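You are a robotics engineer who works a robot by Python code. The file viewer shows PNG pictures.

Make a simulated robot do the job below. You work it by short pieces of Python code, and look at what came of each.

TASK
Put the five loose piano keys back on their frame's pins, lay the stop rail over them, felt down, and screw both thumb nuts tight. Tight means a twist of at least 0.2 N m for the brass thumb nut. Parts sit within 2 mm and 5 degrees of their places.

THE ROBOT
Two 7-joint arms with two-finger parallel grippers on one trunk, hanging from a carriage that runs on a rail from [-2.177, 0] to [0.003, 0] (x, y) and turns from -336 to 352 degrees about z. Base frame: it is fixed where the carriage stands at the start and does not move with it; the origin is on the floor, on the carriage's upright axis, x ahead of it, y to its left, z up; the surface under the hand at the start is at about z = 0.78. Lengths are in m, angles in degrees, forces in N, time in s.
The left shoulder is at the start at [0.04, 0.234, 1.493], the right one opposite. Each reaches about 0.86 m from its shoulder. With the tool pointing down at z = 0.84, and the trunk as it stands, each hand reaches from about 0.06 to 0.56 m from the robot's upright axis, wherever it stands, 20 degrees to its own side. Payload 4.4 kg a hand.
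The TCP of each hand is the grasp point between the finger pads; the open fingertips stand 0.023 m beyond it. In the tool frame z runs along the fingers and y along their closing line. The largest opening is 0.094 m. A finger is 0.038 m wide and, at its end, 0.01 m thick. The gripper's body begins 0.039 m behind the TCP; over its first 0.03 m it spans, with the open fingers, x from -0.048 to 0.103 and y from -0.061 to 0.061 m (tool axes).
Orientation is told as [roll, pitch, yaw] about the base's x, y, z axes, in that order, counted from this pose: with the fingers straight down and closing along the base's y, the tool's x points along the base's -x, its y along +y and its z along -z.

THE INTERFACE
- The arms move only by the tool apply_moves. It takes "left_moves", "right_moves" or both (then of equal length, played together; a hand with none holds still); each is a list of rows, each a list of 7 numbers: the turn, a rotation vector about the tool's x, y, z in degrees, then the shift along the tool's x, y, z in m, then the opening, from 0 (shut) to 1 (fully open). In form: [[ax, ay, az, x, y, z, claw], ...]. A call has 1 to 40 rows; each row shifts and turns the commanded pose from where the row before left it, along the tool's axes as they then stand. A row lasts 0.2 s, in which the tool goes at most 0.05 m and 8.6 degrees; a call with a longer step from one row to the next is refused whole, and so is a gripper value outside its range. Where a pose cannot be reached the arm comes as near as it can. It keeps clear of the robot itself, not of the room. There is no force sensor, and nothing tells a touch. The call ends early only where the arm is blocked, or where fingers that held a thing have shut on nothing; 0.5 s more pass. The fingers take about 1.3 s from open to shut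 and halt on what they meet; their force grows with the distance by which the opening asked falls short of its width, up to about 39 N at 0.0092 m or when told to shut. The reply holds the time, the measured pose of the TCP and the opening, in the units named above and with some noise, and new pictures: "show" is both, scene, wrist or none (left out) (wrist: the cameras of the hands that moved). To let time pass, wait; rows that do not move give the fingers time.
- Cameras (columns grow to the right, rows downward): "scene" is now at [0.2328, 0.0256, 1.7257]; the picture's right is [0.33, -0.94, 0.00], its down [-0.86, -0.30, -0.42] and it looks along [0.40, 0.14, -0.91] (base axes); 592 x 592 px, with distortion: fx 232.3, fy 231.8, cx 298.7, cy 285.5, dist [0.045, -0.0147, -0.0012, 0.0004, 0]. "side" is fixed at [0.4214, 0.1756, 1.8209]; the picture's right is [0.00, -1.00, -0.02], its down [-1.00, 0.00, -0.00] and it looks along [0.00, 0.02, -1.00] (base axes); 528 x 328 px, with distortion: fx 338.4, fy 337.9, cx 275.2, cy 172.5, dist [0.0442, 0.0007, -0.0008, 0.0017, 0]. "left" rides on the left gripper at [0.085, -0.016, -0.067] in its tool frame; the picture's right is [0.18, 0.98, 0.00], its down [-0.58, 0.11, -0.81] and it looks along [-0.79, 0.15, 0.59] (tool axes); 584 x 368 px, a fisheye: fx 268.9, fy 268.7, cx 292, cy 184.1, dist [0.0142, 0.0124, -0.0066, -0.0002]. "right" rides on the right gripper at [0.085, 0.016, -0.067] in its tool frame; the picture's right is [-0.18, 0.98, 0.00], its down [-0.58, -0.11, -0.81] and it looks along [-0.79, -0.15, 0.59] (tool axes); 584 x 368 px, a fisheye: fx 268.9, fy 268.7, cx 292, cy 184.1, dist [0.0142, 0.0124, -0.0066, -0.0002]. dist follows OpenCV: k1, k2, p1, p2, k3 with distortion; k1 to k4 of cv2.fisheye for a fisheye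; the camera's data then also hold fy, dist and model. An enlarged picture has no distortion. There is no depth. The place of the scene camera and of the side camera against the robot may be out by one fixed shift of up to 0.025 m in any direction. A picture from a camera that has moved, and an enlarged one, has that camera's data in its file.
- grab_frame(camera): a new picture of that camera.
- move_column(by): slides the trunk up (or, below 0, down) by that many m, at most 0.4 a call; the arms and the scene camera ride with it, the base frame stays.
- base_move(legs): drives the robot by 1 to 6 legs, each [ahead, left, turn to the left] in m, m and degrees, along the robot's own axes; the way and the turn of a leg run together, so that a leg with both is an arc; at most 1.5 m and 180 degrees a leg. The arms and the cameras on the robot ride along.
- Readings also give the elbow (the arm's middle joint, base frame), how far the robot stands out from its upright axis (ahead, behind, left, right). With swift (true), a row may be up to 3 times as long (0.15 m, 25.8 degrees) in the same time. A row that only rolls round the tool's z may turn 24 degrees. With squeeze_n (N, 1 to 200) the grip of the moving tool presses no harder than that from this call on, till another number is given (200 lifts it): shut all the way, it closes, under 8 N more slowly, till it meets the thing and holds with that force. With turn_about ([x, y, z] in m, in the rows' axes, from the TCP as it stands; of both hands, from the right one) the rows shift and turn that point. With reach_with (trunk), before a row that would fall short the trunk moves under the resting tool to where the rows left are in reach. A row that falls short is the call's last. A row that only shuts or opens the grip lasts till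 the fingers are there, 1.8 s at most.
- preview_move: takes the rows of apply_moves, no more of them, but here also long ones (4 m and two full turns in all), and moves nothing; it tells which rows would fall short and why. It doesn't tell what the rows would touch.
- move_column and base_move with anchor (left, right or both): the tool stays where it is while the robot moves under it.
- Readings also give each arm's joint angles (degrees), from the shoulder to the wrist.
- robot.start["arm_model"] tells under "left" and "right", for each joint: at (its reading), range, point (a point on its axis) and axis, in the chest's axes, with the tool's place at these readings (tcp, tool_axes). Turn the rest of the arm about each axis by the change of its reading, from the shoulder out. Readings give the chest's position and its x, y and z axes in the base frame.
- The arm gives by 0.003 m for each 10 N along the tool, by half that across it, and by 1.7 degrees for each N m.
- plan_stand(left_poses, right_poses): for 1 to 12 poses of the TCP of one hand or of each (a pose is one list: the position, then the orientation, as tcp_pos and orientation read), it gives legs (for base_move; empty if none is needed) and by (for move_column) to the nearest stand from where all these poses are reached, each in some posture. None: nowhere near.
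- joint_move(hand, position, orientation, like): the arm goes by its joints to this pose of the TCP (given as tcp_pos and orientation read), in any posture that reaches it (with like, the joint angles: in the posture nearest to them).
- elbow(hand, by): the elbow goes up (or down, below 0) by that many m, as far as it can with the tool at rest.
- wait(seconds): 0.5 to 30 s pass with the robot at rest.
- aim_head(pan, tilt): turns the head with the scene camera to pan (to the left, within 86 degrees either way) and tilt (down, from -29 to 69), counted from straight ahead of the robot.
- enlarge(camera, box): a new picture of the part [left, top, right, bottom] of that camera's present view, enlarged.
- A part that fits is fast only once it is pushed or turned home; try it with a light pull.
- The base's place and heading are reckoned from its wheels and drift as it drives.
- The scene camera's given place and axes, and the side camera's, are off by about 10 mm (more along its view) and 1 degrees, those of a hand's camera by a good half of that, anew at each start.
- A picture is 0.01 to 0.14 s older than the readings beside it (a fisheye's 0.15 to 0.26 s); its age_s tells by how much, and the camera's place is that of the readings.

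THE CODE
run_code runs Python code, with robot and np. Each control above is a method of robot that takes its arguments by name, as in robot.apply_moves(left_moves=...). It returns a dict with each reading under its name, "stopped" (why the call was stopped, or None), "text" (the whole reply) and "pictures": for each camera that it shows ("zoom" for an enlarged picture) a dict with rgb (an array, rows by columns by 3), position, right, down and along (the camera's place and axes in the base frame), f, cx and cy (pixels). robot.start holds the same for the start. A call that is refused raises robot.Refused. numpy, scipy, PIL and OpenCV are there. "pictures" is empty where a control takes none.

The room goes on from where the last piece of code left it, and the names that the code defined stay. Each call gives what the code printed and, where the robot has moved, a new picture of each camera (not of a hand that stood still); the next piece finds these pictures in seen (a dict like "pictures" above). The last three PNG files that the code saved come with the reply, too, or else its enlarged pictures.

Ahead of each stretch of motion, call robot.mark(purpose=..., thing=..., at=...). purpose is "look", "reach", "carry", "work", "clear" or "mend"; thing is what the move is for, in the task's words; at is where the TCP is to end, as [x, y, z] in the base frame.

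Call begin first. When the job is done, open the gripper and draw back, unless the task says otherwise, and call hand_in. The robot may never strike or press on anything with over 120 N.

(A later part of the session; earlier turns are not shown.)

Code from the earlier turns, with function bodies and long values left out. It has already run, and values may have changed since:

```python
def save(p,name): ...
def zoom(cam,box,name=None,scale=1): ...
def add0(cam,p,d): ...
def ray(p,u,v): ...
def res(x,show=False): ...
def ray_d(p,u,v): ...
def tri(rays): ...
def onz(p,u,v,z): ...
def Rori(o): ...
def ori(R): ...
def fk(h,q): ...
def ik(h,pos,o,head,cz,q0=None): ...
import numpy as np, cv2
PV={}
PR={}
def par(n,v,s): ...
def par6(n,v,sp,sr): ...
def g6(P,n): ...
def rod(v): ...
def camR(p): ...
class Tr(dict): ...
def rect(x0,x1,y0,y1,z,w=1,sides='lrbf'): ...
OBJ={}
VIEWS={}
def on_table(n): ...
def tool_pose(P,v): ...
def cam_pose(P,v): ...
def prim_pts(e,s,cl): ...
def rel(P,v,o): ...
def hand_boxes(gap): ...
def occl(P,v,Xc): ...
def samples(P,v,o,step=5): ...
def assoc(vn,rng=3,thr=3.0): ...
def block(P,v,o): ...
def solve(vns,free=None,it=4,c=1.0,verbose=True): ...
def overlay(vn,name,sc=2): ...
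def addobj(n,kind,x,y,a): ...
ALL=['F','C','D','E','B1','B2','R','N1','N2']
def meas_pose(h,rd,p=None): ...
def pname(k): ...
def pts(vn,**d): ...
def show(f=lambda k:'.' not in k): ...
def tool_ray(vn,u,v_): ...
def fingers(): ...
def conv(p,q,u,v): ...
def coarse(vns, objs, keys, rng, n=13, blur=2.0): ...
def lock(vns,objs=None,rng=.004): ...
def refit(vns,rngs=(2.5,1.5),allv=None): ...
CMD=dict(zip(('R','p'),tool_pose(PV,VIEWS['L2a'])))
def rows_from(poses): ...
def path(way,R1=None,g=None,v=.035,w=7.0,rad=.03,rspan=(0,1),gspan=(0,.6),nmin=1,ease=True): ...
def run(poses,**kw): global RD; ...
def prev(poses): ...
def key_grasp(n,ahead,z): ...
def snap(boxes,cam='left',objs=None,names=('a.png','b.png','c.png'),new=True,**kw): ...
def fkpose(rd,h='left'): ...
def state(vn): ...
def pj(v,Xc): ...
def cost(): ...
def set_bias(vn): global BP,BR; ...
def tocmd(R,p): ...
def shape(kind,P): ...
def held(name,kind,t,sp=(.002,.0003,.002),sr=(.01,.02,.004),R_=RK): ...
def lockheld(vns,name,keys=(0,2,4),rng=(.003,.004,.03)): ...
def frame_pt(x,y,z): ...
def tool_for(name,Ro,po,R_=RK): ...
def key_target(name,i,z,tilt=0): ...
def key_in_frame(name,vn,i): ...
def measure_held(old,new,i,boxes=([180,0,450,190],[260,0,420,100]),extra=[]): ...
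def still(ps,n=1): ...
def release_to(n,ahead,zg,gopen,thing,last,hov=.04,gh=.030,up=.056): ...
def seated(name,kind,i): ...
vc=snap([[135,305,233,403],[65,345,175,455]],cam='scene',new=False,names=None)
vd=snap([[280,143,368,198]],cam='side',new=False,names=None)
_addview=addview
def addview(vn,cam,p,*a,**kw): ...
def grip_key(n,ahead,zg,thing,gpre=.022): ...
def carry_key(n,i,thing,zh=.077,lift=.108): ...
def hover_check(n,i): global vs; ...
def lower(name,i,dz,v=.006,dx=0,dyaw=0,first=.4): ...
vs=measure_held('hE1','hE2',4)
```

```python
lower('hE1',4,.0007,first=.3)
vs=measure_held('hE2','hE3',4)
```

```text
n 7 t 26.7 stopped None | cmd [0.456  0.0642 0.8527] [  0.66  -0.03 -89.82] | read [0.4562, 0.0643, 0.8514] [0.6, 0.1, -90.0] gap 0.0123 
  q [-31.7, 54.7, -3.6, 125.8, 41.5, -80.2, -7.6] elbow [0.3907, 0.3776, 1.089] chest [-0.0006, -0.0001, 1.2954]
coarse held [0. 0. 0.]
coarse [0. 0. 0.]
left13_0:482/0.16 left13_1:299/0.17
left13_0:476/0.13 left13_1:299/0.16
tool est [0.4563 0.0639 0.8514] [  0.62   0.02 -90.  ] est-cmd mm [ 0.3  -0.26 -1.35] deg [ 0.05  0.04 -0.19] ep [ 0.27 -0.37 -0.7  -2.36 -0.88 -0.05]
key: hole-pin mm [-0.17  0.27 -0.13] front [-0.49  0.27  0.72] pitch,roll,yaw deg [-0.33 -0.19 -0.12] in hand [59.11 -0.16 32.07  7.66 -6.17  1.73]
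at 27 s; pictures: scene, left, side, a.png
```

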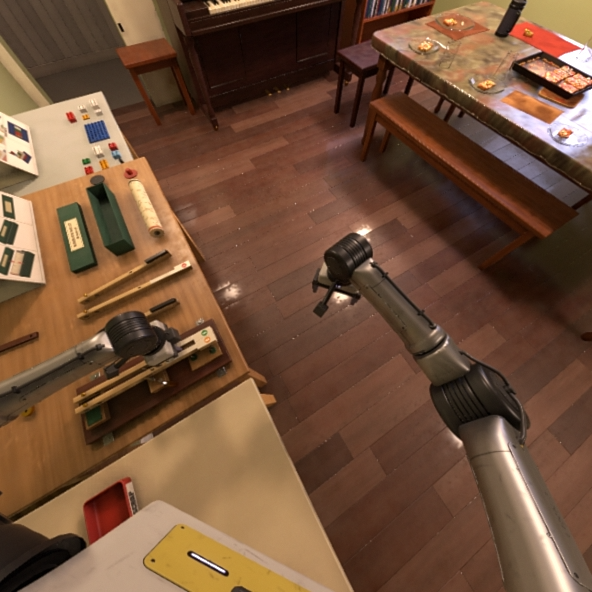

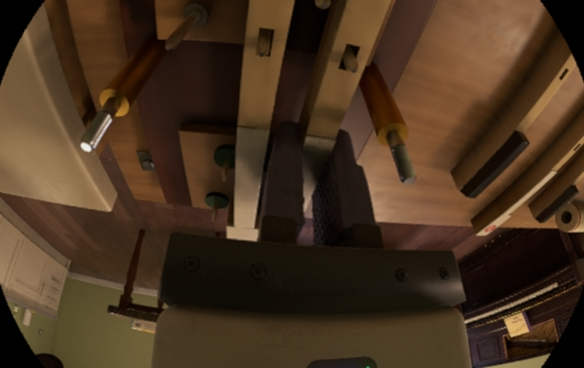

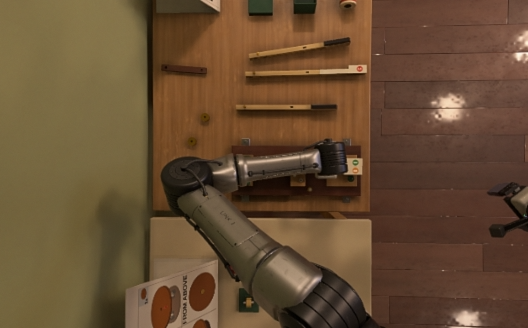

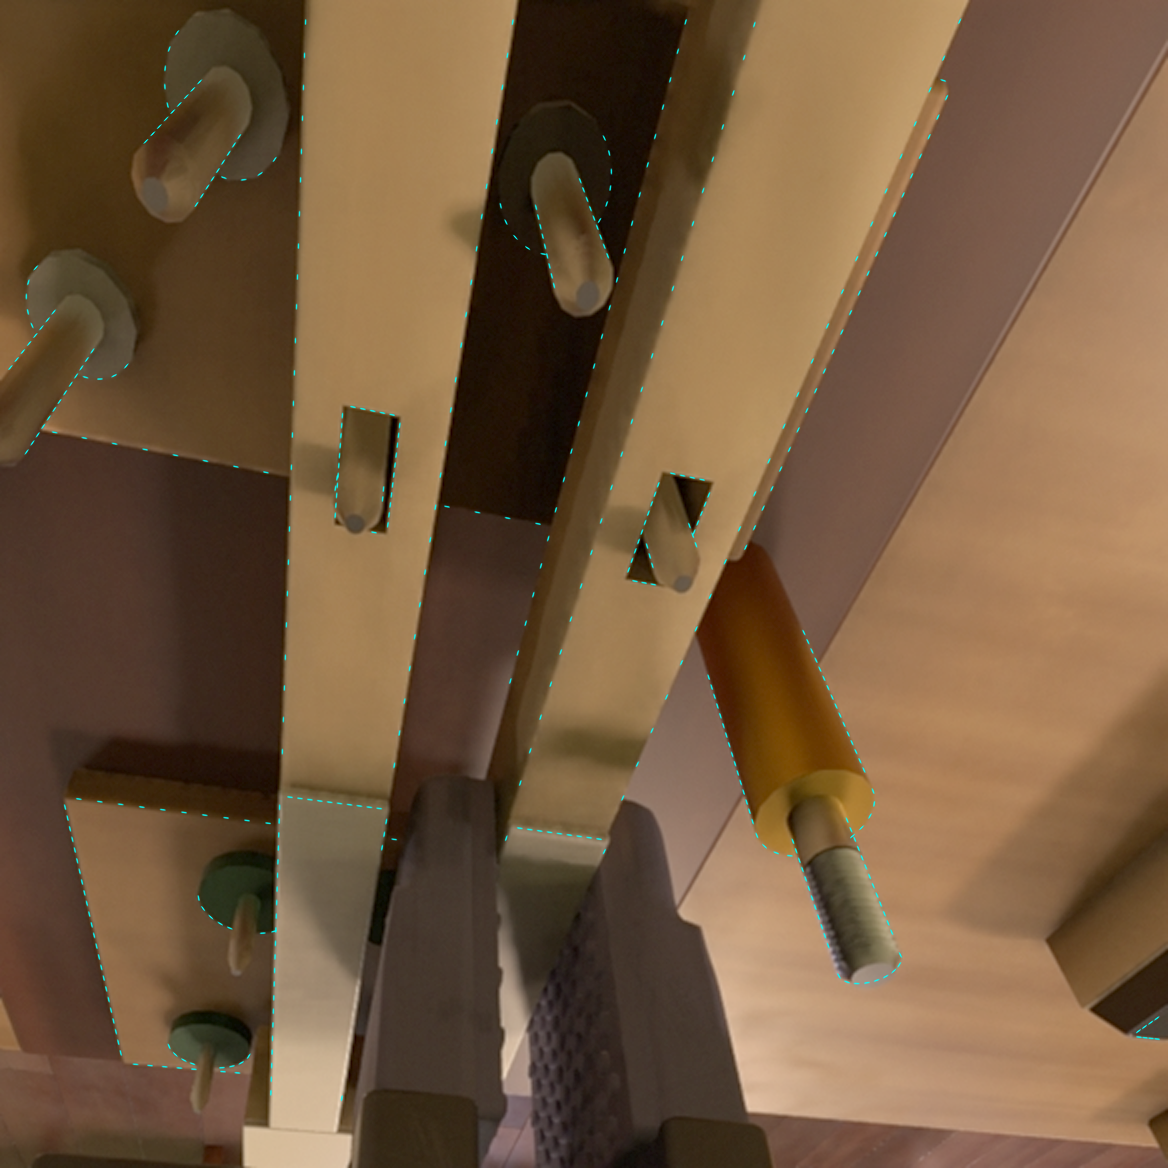

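```python
release_to('C',.060,.033,.0175,'piano key C','piano key E',up=.058)
seated('sE','E',4)
def check_seated(lst):
    global vs
    vs=snap([[250,0,430,150],[100,0,290,190],[400,20,560,180]],names=None)
    lock(vs)
    vc=snap([[135,305,233,403],[65,345,175,455]],cam='scene',new=False,names=None);lock(vc)
    vd=snap([[280,143,368,198]],cam='side',new=False,names=None)
    refit(vs+vc+vd,rngs=(3,2,1.5));set_bias(vs[0])
    for n,i in lst: key_in_frame(n,vs[0],i)
    overlay(vs[0],'a.png');overlay(vd[0],'b.png')
check_seated([('sD',2),('sE',4)])
```

```text
n 1 t 27.4 stopped None | cmd [0.456  0.0642 0.8527] [  0.66  -0.03 -89.82] | read [0.4562, 0.0644, 0.8514] [0.6, 0.1, -90.0] gap 0.0171 
  q [-31.7, 54.7, -3.5, 125.8, 41.6, -80.2, -7.5] elbow [0.3907, 0.3776, 1.089] chest [-0.0007, -0.0001, 1.2954]
n 13 t 30.4 stopped None | cmd [0.7207 0.045  0.8538] [  0.    0.  -88.8] | read [0.7206, 0.0448, 0.8524] [-0.1, 0.1, -89.0] gap 0.0302 
  q [8.1, 56.0, -12.6, 76.7, 57.5, -80.5, -41.8] elbow [0.485, 0.259, 1.0847] chest [-0.0007, -0.0002, 1.2951]
coarse [ 0.002  0.    -0.002]
left14_0:263/0.15 left14_1:88/0.36 left14_2:221/0.09
coarse [ 0.0007  0.0007 -0.002 ]
scene14_0:714/0.17 scene14_1:517/0.15
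left14_0:262/0.15 left14_1:85/0.23 left14_2:219/0.08 scene14_0:702/0.12 scene14_1:514/0.14 side14_0:614/0.12
tool est [0.7219 0.0449 0.8517] [ -0.16   0.16 -88.9 ] est-cmd mm [ 1.16 -0.13 -2.13] deg [ 0.15  0.16 -0.1 ] ep [ 1.44  0.45 -1.14  0.66  0.27  1.14]
key: hole-pin mm [0.2  0.67 0.16] front [0.   0.67 0.09] pitch,roll,yaw deg [ 0.03  0.49 -0.08] in hand [ 0.2   0.67  0.16  0.46  8.57 -1.33]
key: hole-pin mm [-0.03  0.64  0.43] front [0.11 0.64 0.57] pitch,roll,yaw deg [-0.05 -0.45  0.05] in hand [-0.03  0.64  0.43 -0.92 -7.88  0.95]
at 30 s; pictures: scene, left, side, a.png, b.png
```

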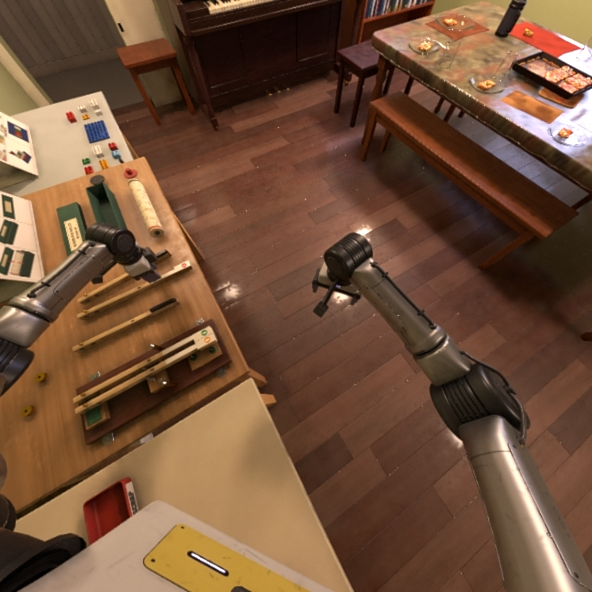

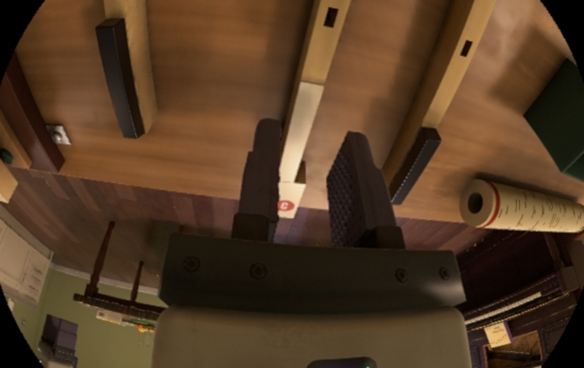

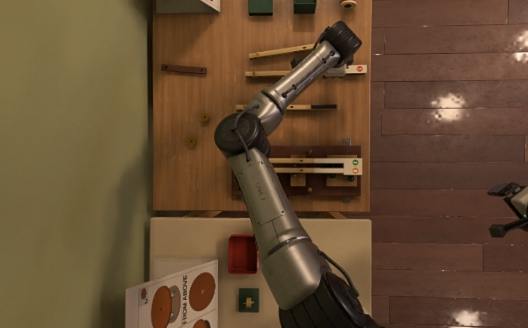

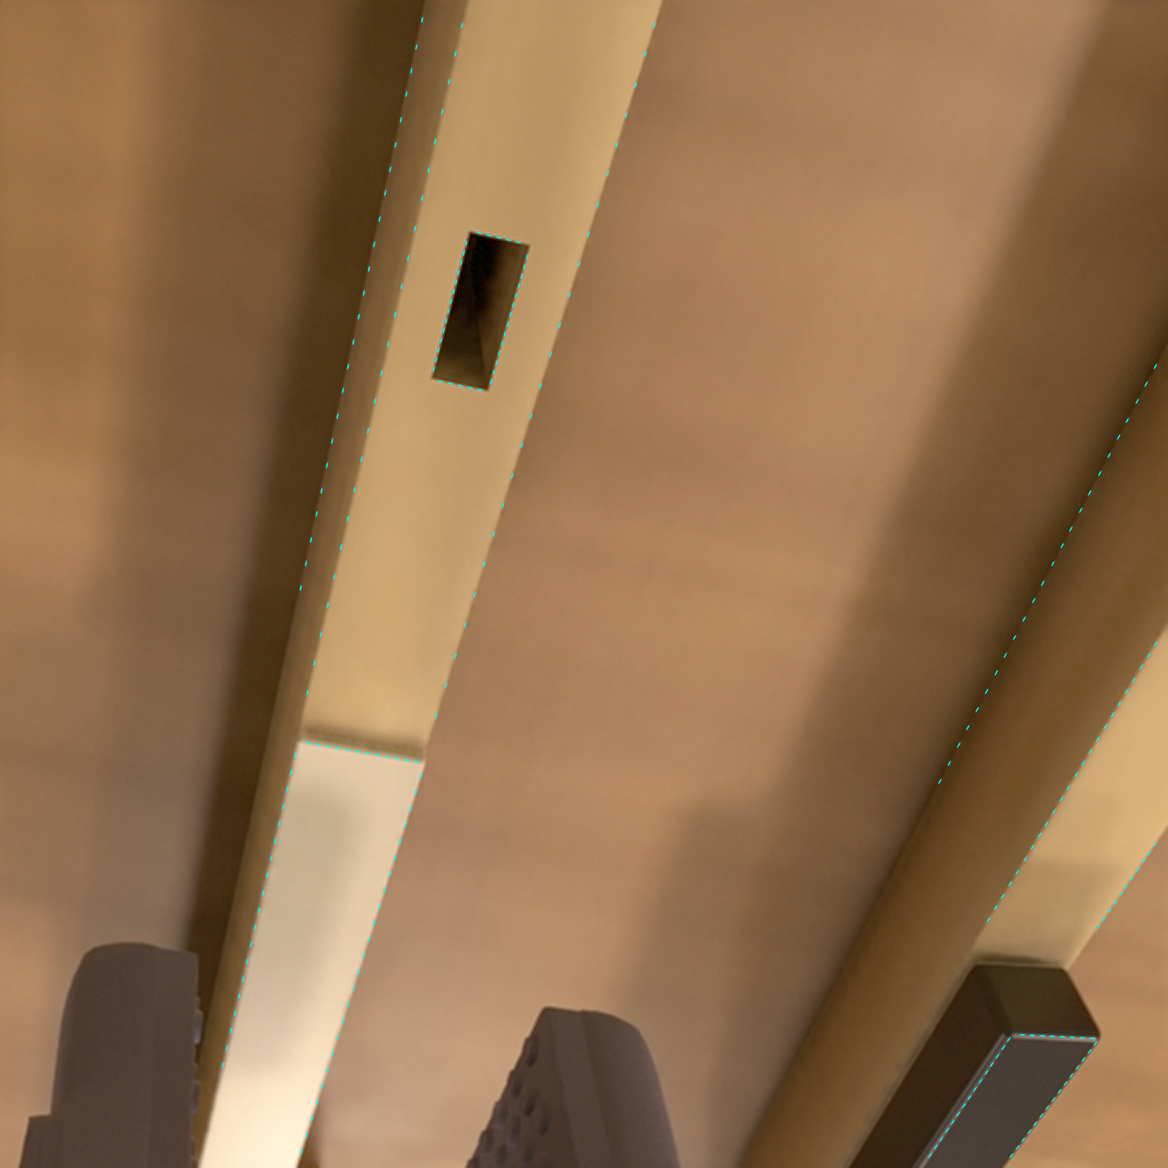

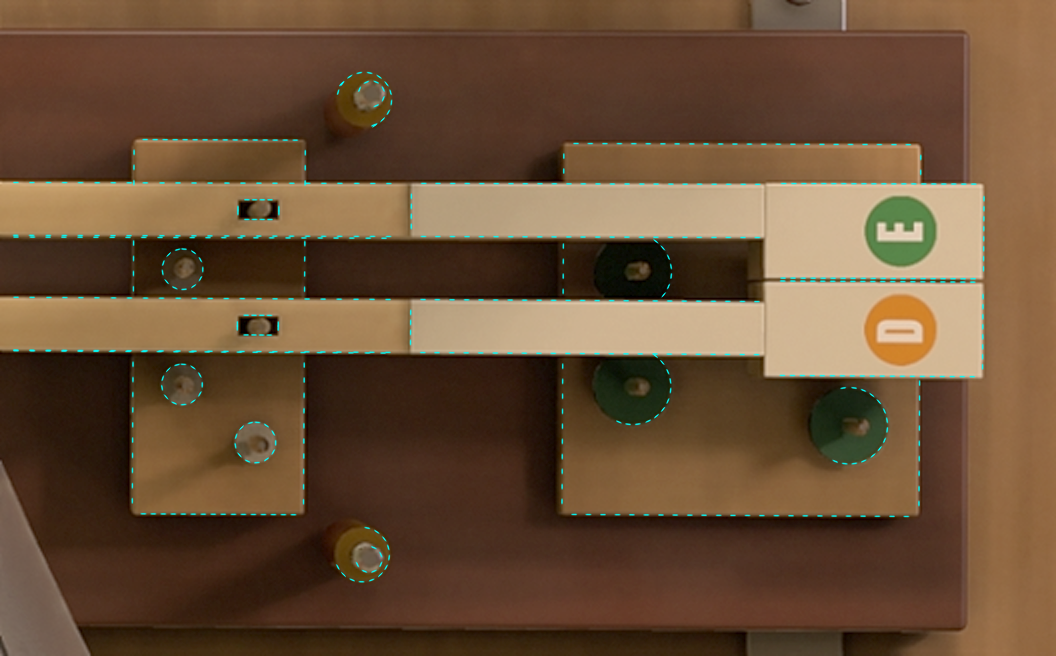

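```python
vs=grip_key('C',.060,.033,'piano key C')
assert .011<RD['left_finger_gap']<.0135
carry_key('C',0,'piano key C',lift=.108,zh=.076);hover_check('C',0)
```

```text
n 5 t 32.1 stopped None | cmd [0.7192 0.0452 0.8146] [  0.16  -0.16 -88.71] | read [0.719, 0.0453, 0.8133] [0.2, -0.2, -89.0] gap 0.0123 
  q [9.0, 52.8, -14.4, 71.3, 55.4, -76.3, -44.2] elbow [0.4773, 0.2479, 1.0677] chest [-0.0007, -0.0001, 1.2951]
coarse held [0.     0.0007 0.01  ]
coarse [ 0.0007 -0.0007 -0.0007]
left15_0:153/0.10 left15_1:58/0.25 left15_2:192/0.09
left15_0:150/0.09 left15_1:58/0.17 left15_2:191/0.09
tool est [0.7201 0.0453 0.813 ] [  0.2   -0.13 -88.86] est-cmd mm [ 0.87  0.15 -1.53] deg [ 0.02 -0.05 -0.15] ep [ 0.73 -0.52 -0.63 -0.07 -0.22  1.09]
in hand [59.8451 -0.1623 33.7563  7.9589  9.9041 -2.1933]
min key bottom over post 0.10922433430157297
n 18 t 36.0 stopped None | cmd [0.4    0.0634 0.8899] [  0.46  -0.57 -90.12] | read [0.3997, 0.062, 0.89] [0.2, -0.7, -90.1] gap 0.0122 
  q [-36.7, 54.4, -2.3, 138.2, 38.7, -85.2, -0.3] elbow [0.3791, 0.3856, 1.0984] chest [-0.0018, 0.0006, 1.2925]
coarse held [0. 0. 0.]
coarse [0.     0.     0.0007]
left16_0:531/0.13 left16_1:485/0.20
left16_0:516/0.10 left16_1:482/0.15
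tool est [0.4003 0.0623 0.8902] [  0.38  -0.81 -90.16] est-cmd mm [ 0.38 -1.12  0.23] deg [-0.25  0.08 -0.04] ep [ 0.08 -0.3  -0.1  -1.27 -2.2  -0.46]
key: hole-pin mm [ 0.41 -1.45 35.88] front [-0.   -1.44 37.23] pitch,roll,yaw deg [-0.53  0.21 -0.16] in hand [59.67 -0.13 33.85 10.38  4.92  0.05]
coarse [0. 0. 0.]
scene16_0:265/0.16 scene16_1:100/0.23
left16_0:516/0.10 left16_1:481/0.15 scene16_0:264/0.11 scene16_1:100/0.13
tool est [0.4003 0.0623 0.8902] [  0.4   -0.81 -90.15] est-cmd mm [ 0.36 -1.11  0.23] deg [-0.24  0.06 -0.03] ep [ 0.07 -0.29 -0.1  -1.23 -2.44 -0.28]
key: hole-pin mm [ 0.39 -1.4  35.94] front [ 0.13 -1.4  37.16] pitch,roll,yaw deg [-0.48  0.18 -0.1 ] in hand [59.7  -0.14 33.79  9.98  5.82 -0.7 ]
at 36 s; pictures: scene, left, side, a.png, b.png
```

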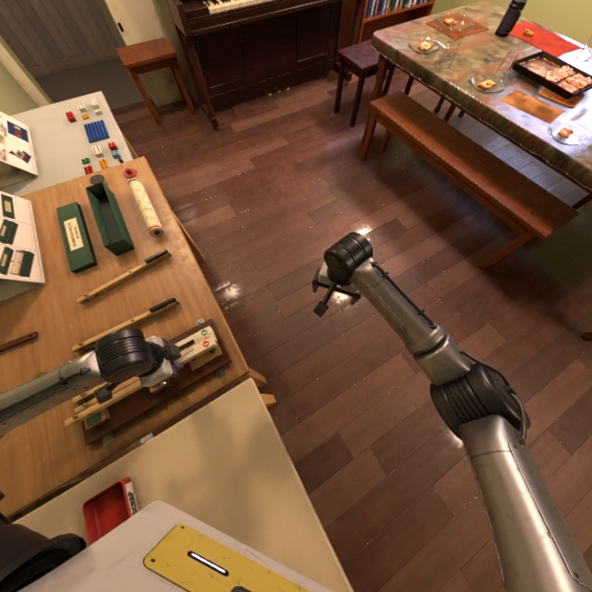

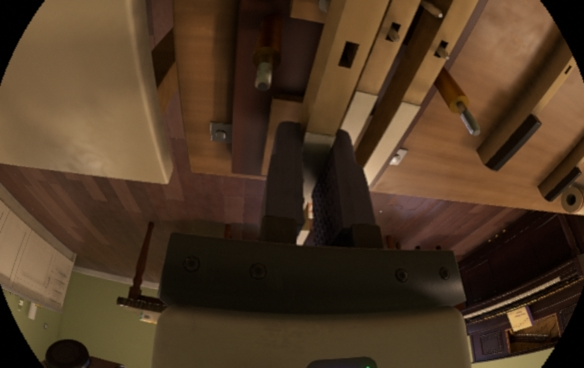

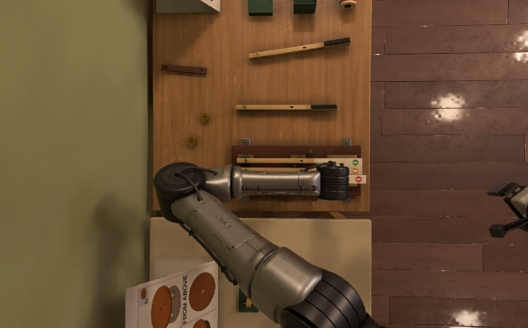

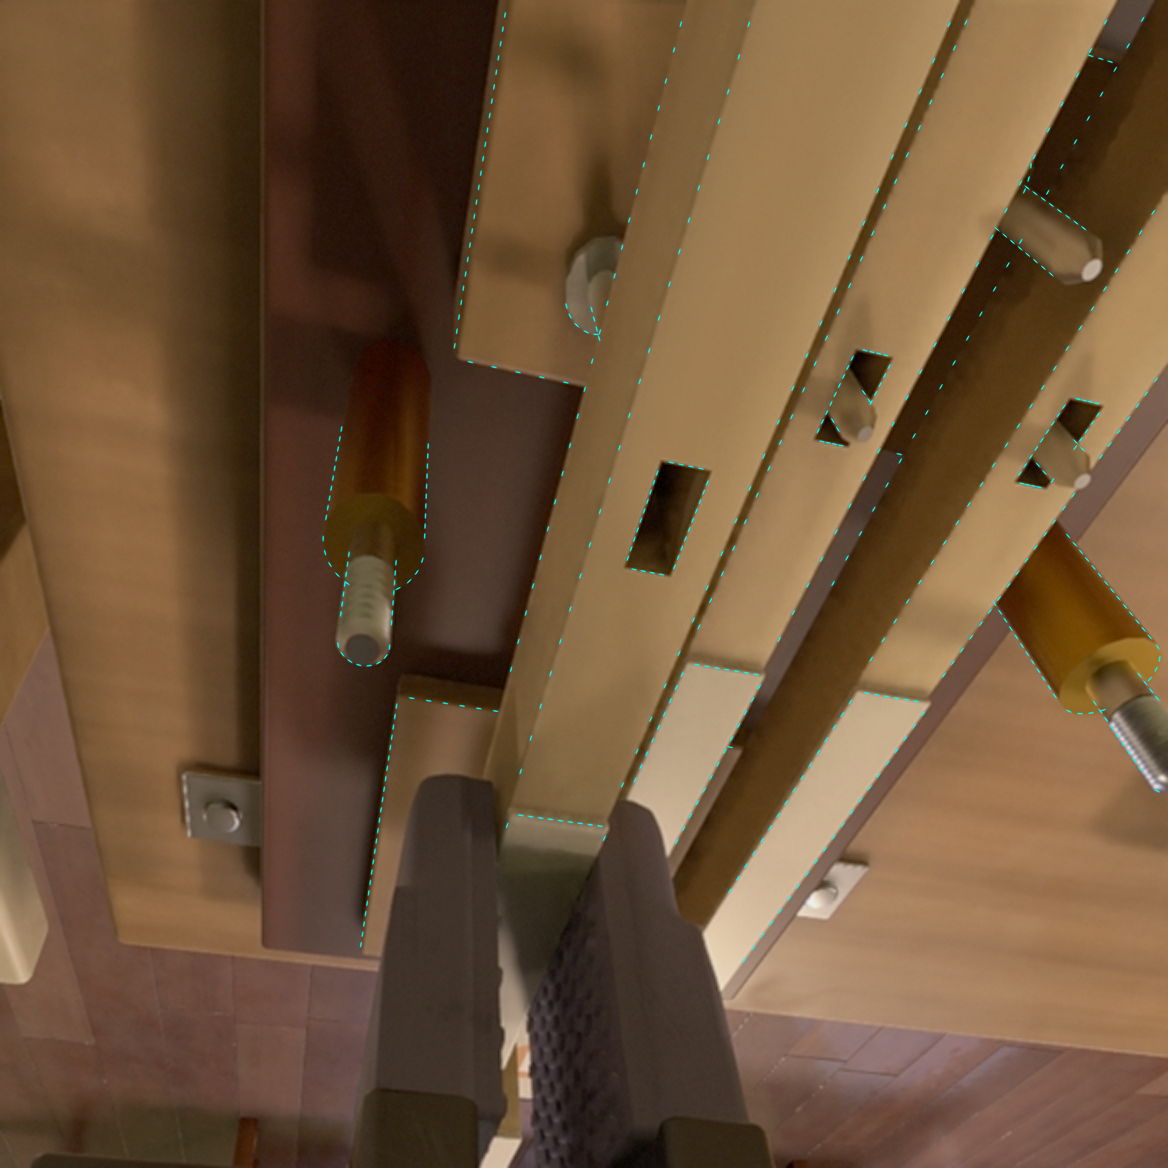

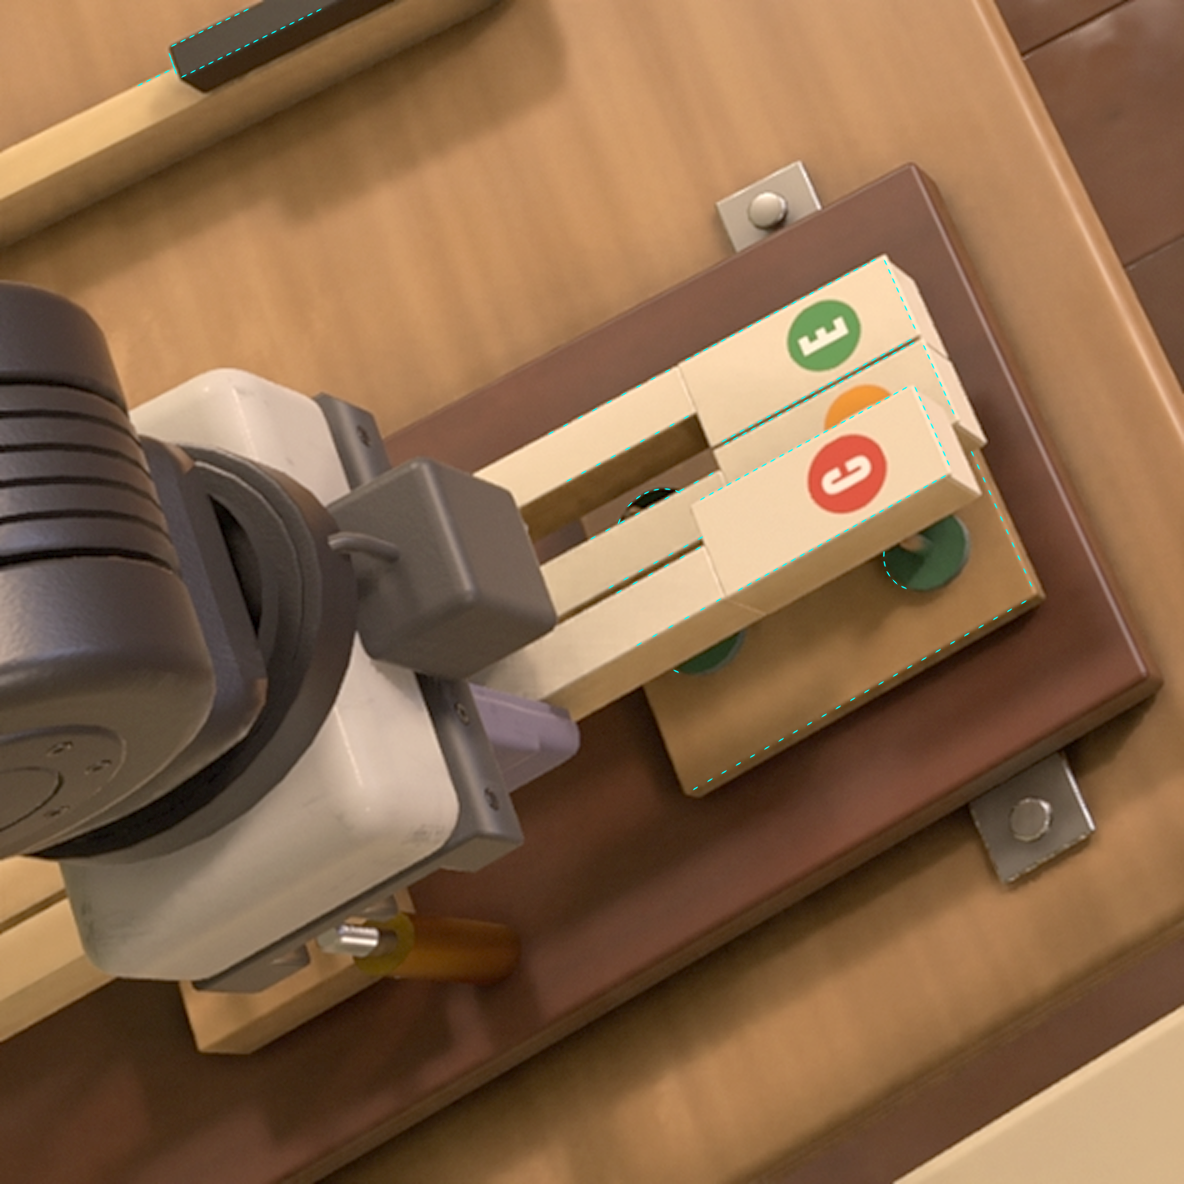

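```python
BP[1]-=.0004
lower('hC1',0,.0265,dyaw=-.001,first=.35)
vs=measure_held('hC1','hC2',0)
```

```text
n 3 t 36.9 stopped None | cmd [0.3995 0.0649 0.88  ] [  0.63  -0.09 -90.08] | read [0.3991, 0.064, 0.8809] [0.9, -0.3, -90.2] gap 0.0122 
  q [-36.5, 53.7, -3.9, 137.0, 36.8, -84.8, -0.5] elbow [0.3763, 0.3876, 1.0947] chest [-0.0018, 0.0002, 1.2924]
coarse held [0. 0. 0.]
coarse [ 0.      0.     -0.0007]
left17_0:501/0.10 left17_1:425/0.17
left17_0:482/0.10 left17_1:418/0.15
tool est [0.3993 0.064  0.8803] [  0.9   -0.23 -90.15] est-cmd mm [-0.25 -0.9   0.28] deg [-0.14 -0.27 -0.07] ep [-0.06  0.06 -0.47  0.47 -1.86  0.66]
key: hole-pin mm [-0.38  0.64 26.67] front [-0.75  0.64 26.58] pitch,roll,yaw deg [ 0.03 -0.32 -0.15] in hand [59.66 -0.14 33.8  10.2   4.64  0.16]
at 37 s; pictures: scene, left, side, a.png
```

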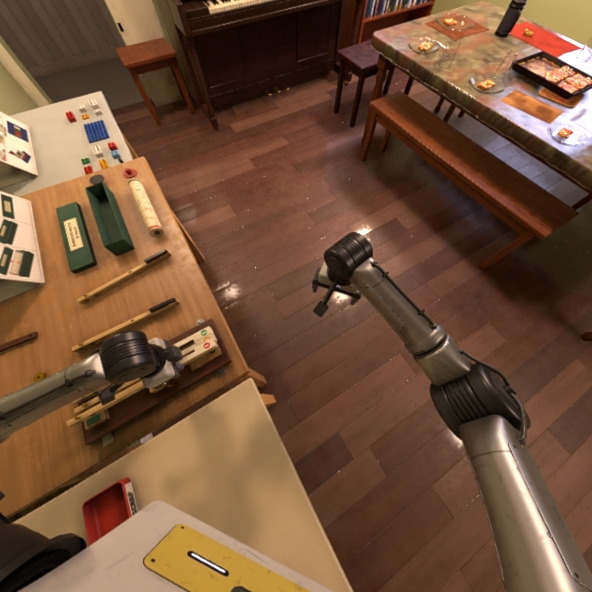

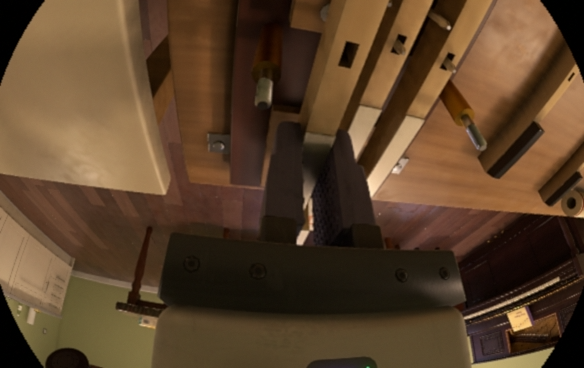

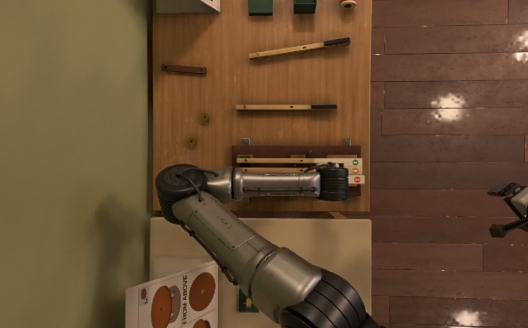

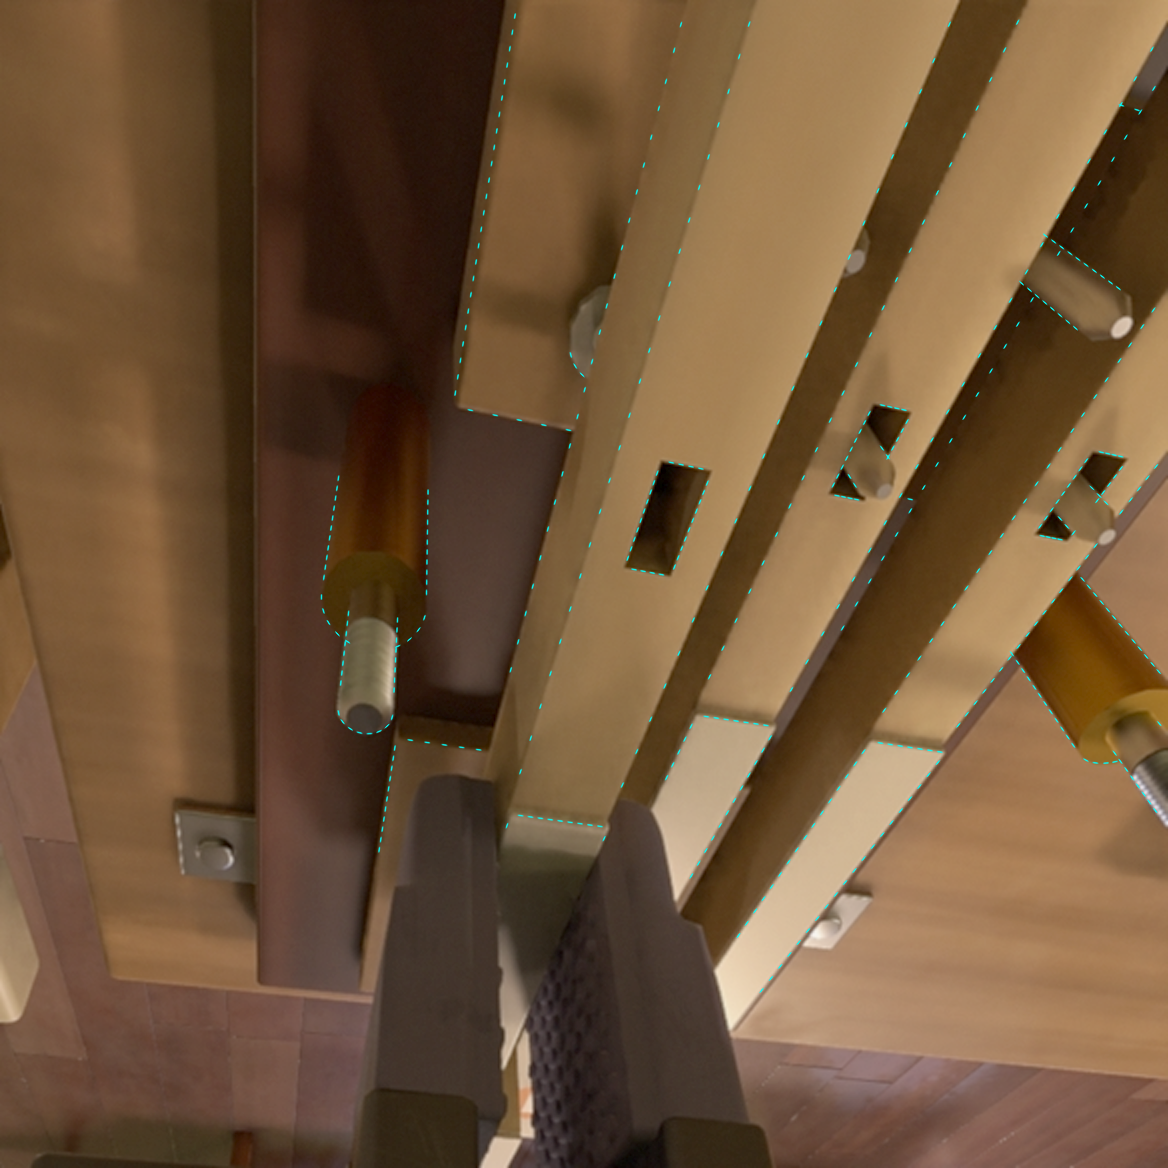

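```python
BP[1]-=.0004
lower('hC1',0,.0010,first=.3)
vs=measure_held('hC2','hC3',0)
```

```text
n 8 t 38.6 stopped None | cmd [0.4002 0.0647 0.8544] [  0.31  -0.18 -89.97] | read [0.3989, 0.0627, 0.8543] [0.4, -0.2, -90.2] gap 0.0122 
  q [-35.2, 52.0, -6.8, 133.0, 34.9, -82.2, -2.2] elbow [0.3681, 0.3835, 1.0852] chest [-0.0017, 0.0001, 1.2925]
coarse held [0. 0. 0.]
coarse [ 0.0007  0.     -0.0007]
left18_0:456/0.13 left18_1:348/0.17
left18_0:450/0.11 left18_1:346/0.16
tool est [0.4001 0.064  0.8549] [  0.35  -0.39 -90.14] est-cmd mm [-0.11 -0.69  0.46] deg [-0.21 -0.05 -0.16] ep [ 0.32  0.39  0.06 -3.33 -0.24  0.4 ]
key: hole-pin mm [0.11 0.63 1.21] front [-0.15  0.63  1.3 ] pitch,roll,yaw deg [-0.03  0.19 -0.1 ] in hand [59.73 -0.14 33.73  9.47  6.23 -0.39]
at 39 s; pictures: scene, left, side, a.png
```

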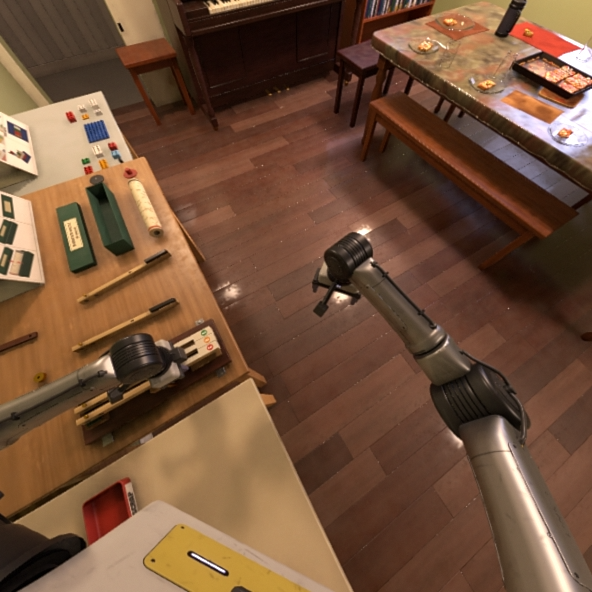

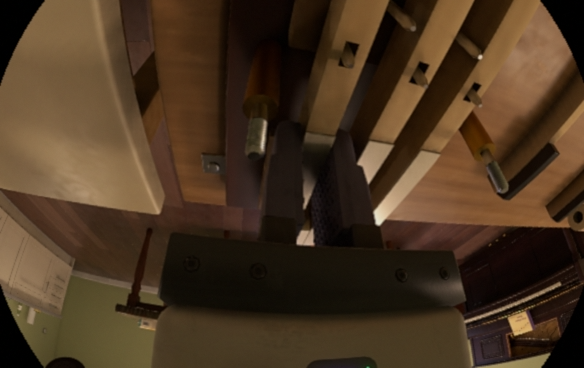

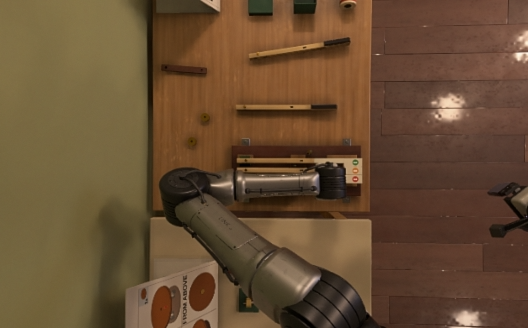

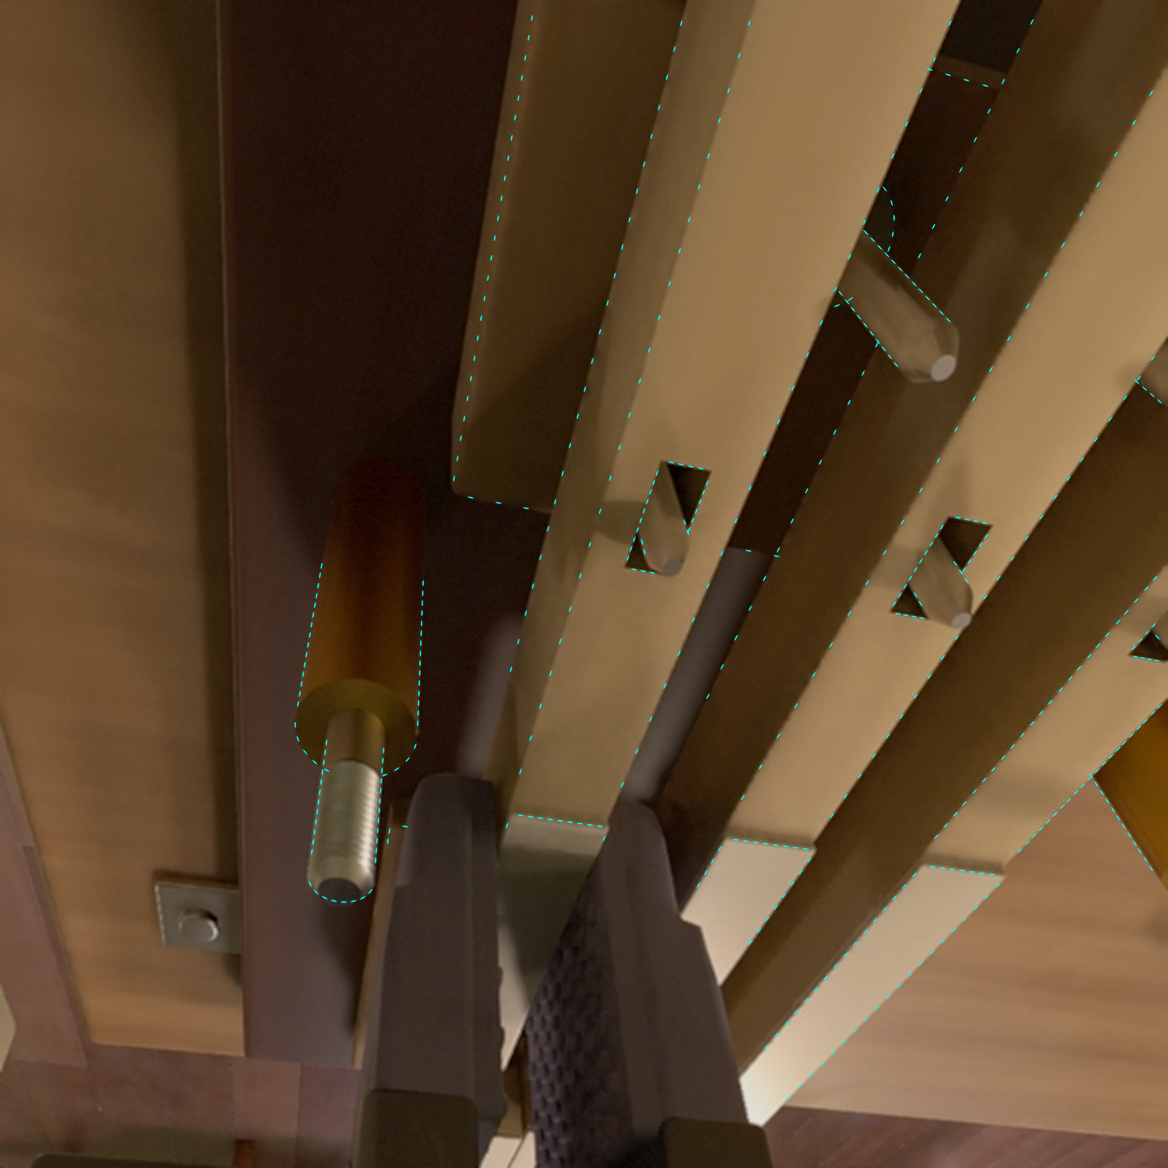

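```python
release_to('B1',.078,.0475,.0175,'black piano key','piano key C',up=.055,hov=.026,gh=.026)
seated('sC','C',0)
check_seated([('sC',0),('sD',2),('sE',4)])
```

```text
n 1 t 39.7 stopped None | cmd [0.4002 0.0647 0.8544] [  0.31  -0.18 -89.97] | read [0.4008, 0.0655, 0.8531] [0.4, -0.2, -90.2] gap 0.017 
  q [-35.5, 52.1, -6.6, 132.9, 34.9, -82.0, -2.3] elbow [0.3666, 0.382, 1.0865] chest [-0.0018, 0.0007, 1.2925]
n 12 t 42.3 stopped None | cmd [0.6166 0.0729 0.8545] [  0.     0.   -89.96] | read [0.6162, 0.0716, 0.8538] [-0.1, -0.1, -90.2] gap 0.0262 
  q [-16.9, 60.7, -2.5, 100.9, 57.8, -76.4, -27.8] elbow [0.4475, 0.334, 1.1057] chest [-0.0, 0.0, 1.293]
coarse [-0.0027  0.0007  0.    ]
left19_0:151/0.20 left19_1:45/0.07 left19_2:207/0.08
coarse [ 0.0007  0.0007 -0.002 ]
scene19_0:777/0.18 scene19_1:572/0.18
left19_0:143/0.16 left19_1:45/0.07 left19_2:198/0.07 scene19_0:765/0.12 scene19_1:567/0.13 side19_0:744/0.17
tool est [0.6137 0.0725 0.8552] [ -0.15  -0.19 -90.08] est-cmd mm [-2.88 -0.36  0.72] deg [-0.19  0.15 -0.12] ep [-2.57  0.78  0.64 -1.59  1.    0.8 ]
key: hole-pin mm [0.01 0.63 0.29] front [-0.34  0.63  0.3 ] pitch,roll,yaw deg [-0.    0.41 -0.14] in hand [ 0.01  0.63  0.29 -0.03  7.21 -2.36]
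key: hole-pin mm [0.16 0.57 0.15] front [-0.08  0.57  0.09] pitch,roll,yaw deg [ 0.02  0.57 -0.09] in hand [ 0.16  0.57  0.15  0.39  9.98 -1.59]
key: hole-pin mm [-0.19  0.69  0.25] front [-0.07  0.69  0.28] pitch,roll,yaw deg [-0.01  0.25  0.04] in hand [-0.19  0.69  0.25 -0.19  4.3   0.77]
at 42 s; pictures: scene, left, side, a.png, b.png
```

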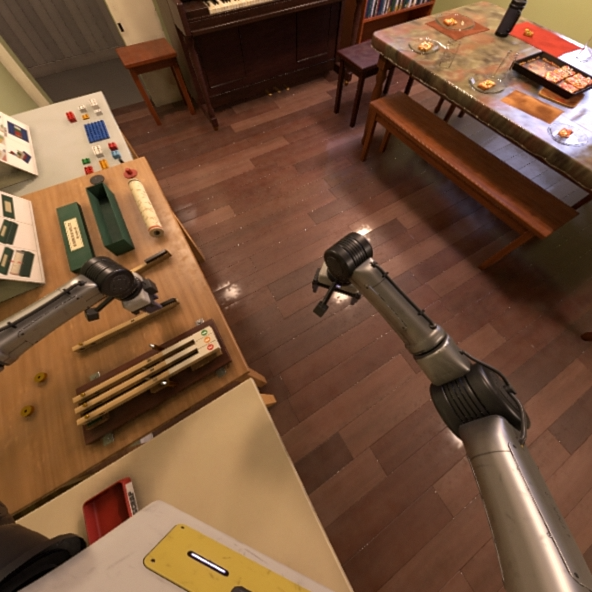

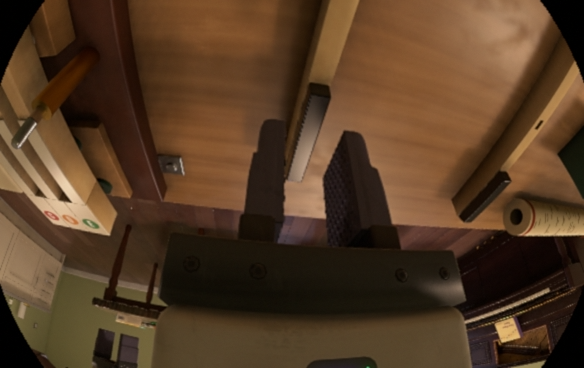

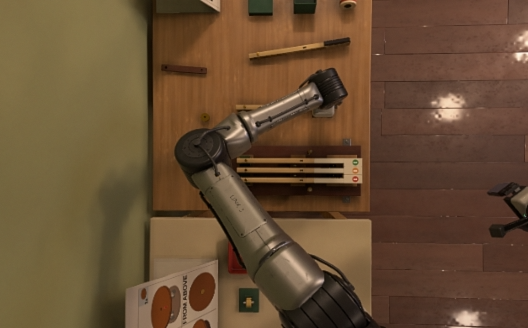

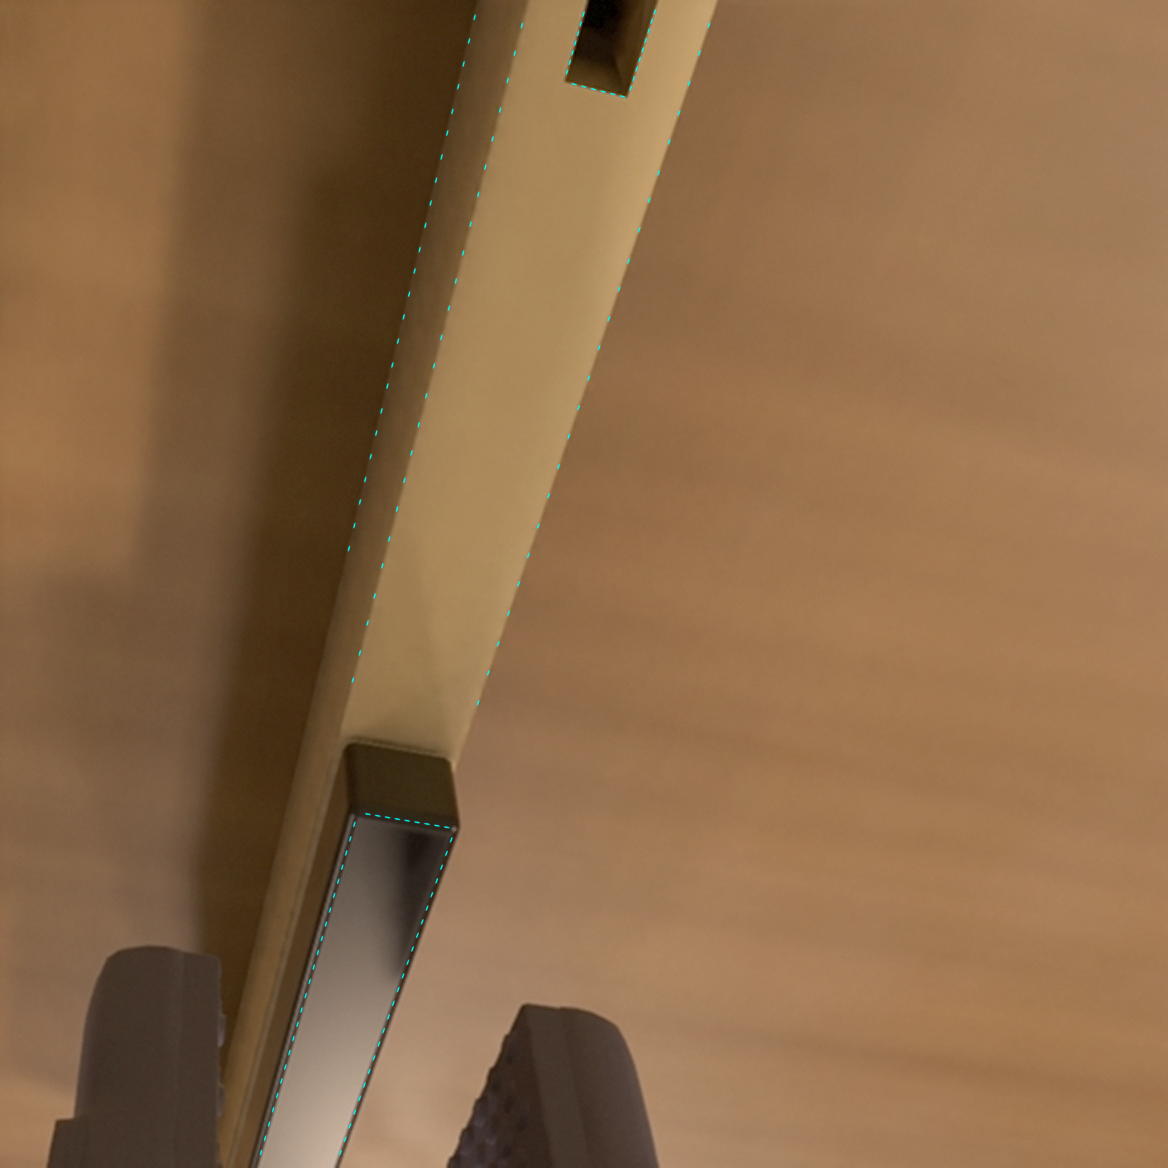

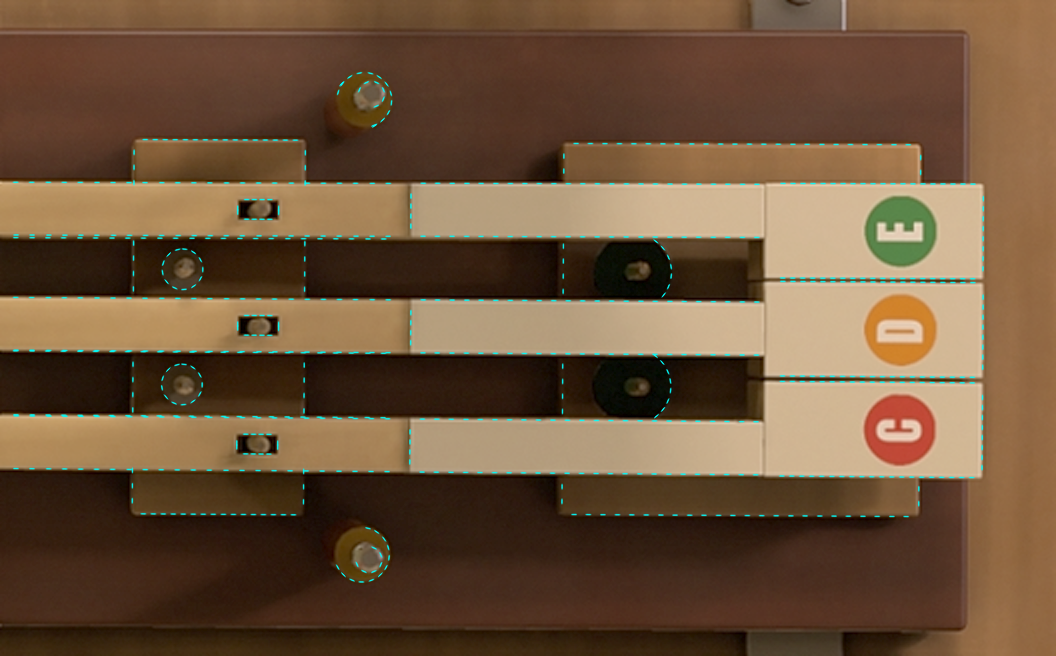

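```python
for vn in vs: VIEWS.pop(vn)
BP=np.array([.0003,-.0001,-.0014]);BR=np.eye(3)
def grip_key(n,ahead,zg,thing,gpre=.022):
    Rg,pg=key_grasp(n,ahead,zg);Rc_,pc_=tocmd(Rg,pg)
    robot.mark(purpose='reach',thing=thing,at=list(map(float,pg)))
    run(path([pc_],Rc_,g=gpre/.094,v=.012)+[(Rc_,pc_,0.0)])
    ALL.remove(n);h='h'+n+'0';held(h,n[0],[ahead,0,zg])
    vs=snap([[240,0,450,130],[20,60,200,260],[400,20,560,180]],objs=ALL+[h],names=None)
    lockheld(vs,h);lock(vs);refit(vs);state(vs[0]);print('in hand',g6(PV,h)*1e3);overlay(vs[0],'a.png');return vs
vs=grip_key('B1',.076,.0475,'black piano key',.020)
```

```text
n 5 t 44.2 stopped None | cmd [0.6165 0.0749 0.8284] [  0.     0.   -89.96] | read [0.6153, 0.0736, 0.8271] [-0.1, -0.1, -90.2] gap 0.0105 
  q [-15.2, 58.4, -5.1, 97.4, 55.8, -74.3, -29.5] elbow [0.441, 0.3307, 1.0925] chest [-0.0001, 0.0001, 1.293]
coarse held [0.001 0.    0.   ]
coarse [ 0.     -0.0007  0.    ]
left20_0:129/0.06 left20_1:414/0.23 left20_2:185/0.10
left20_0:128/0.06 left20_1:411/0.23 left20_2:181/0.09
tool est [0.616  0.0736 0.827 ] [ -0.1   -0.2  -90.14] est-cmd mm [-0.48 -1.33 -1.4 ] deg [-0.2   0.1  -0.18] ep [-0.06 -0.44 -0.22 -0.95 -0.05  0.28]
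in hand [76.9619 -0.1597 47.0883  4.109  -2.426   0.6569]
at 44 s; pictures: scene, left, side, a.png
```

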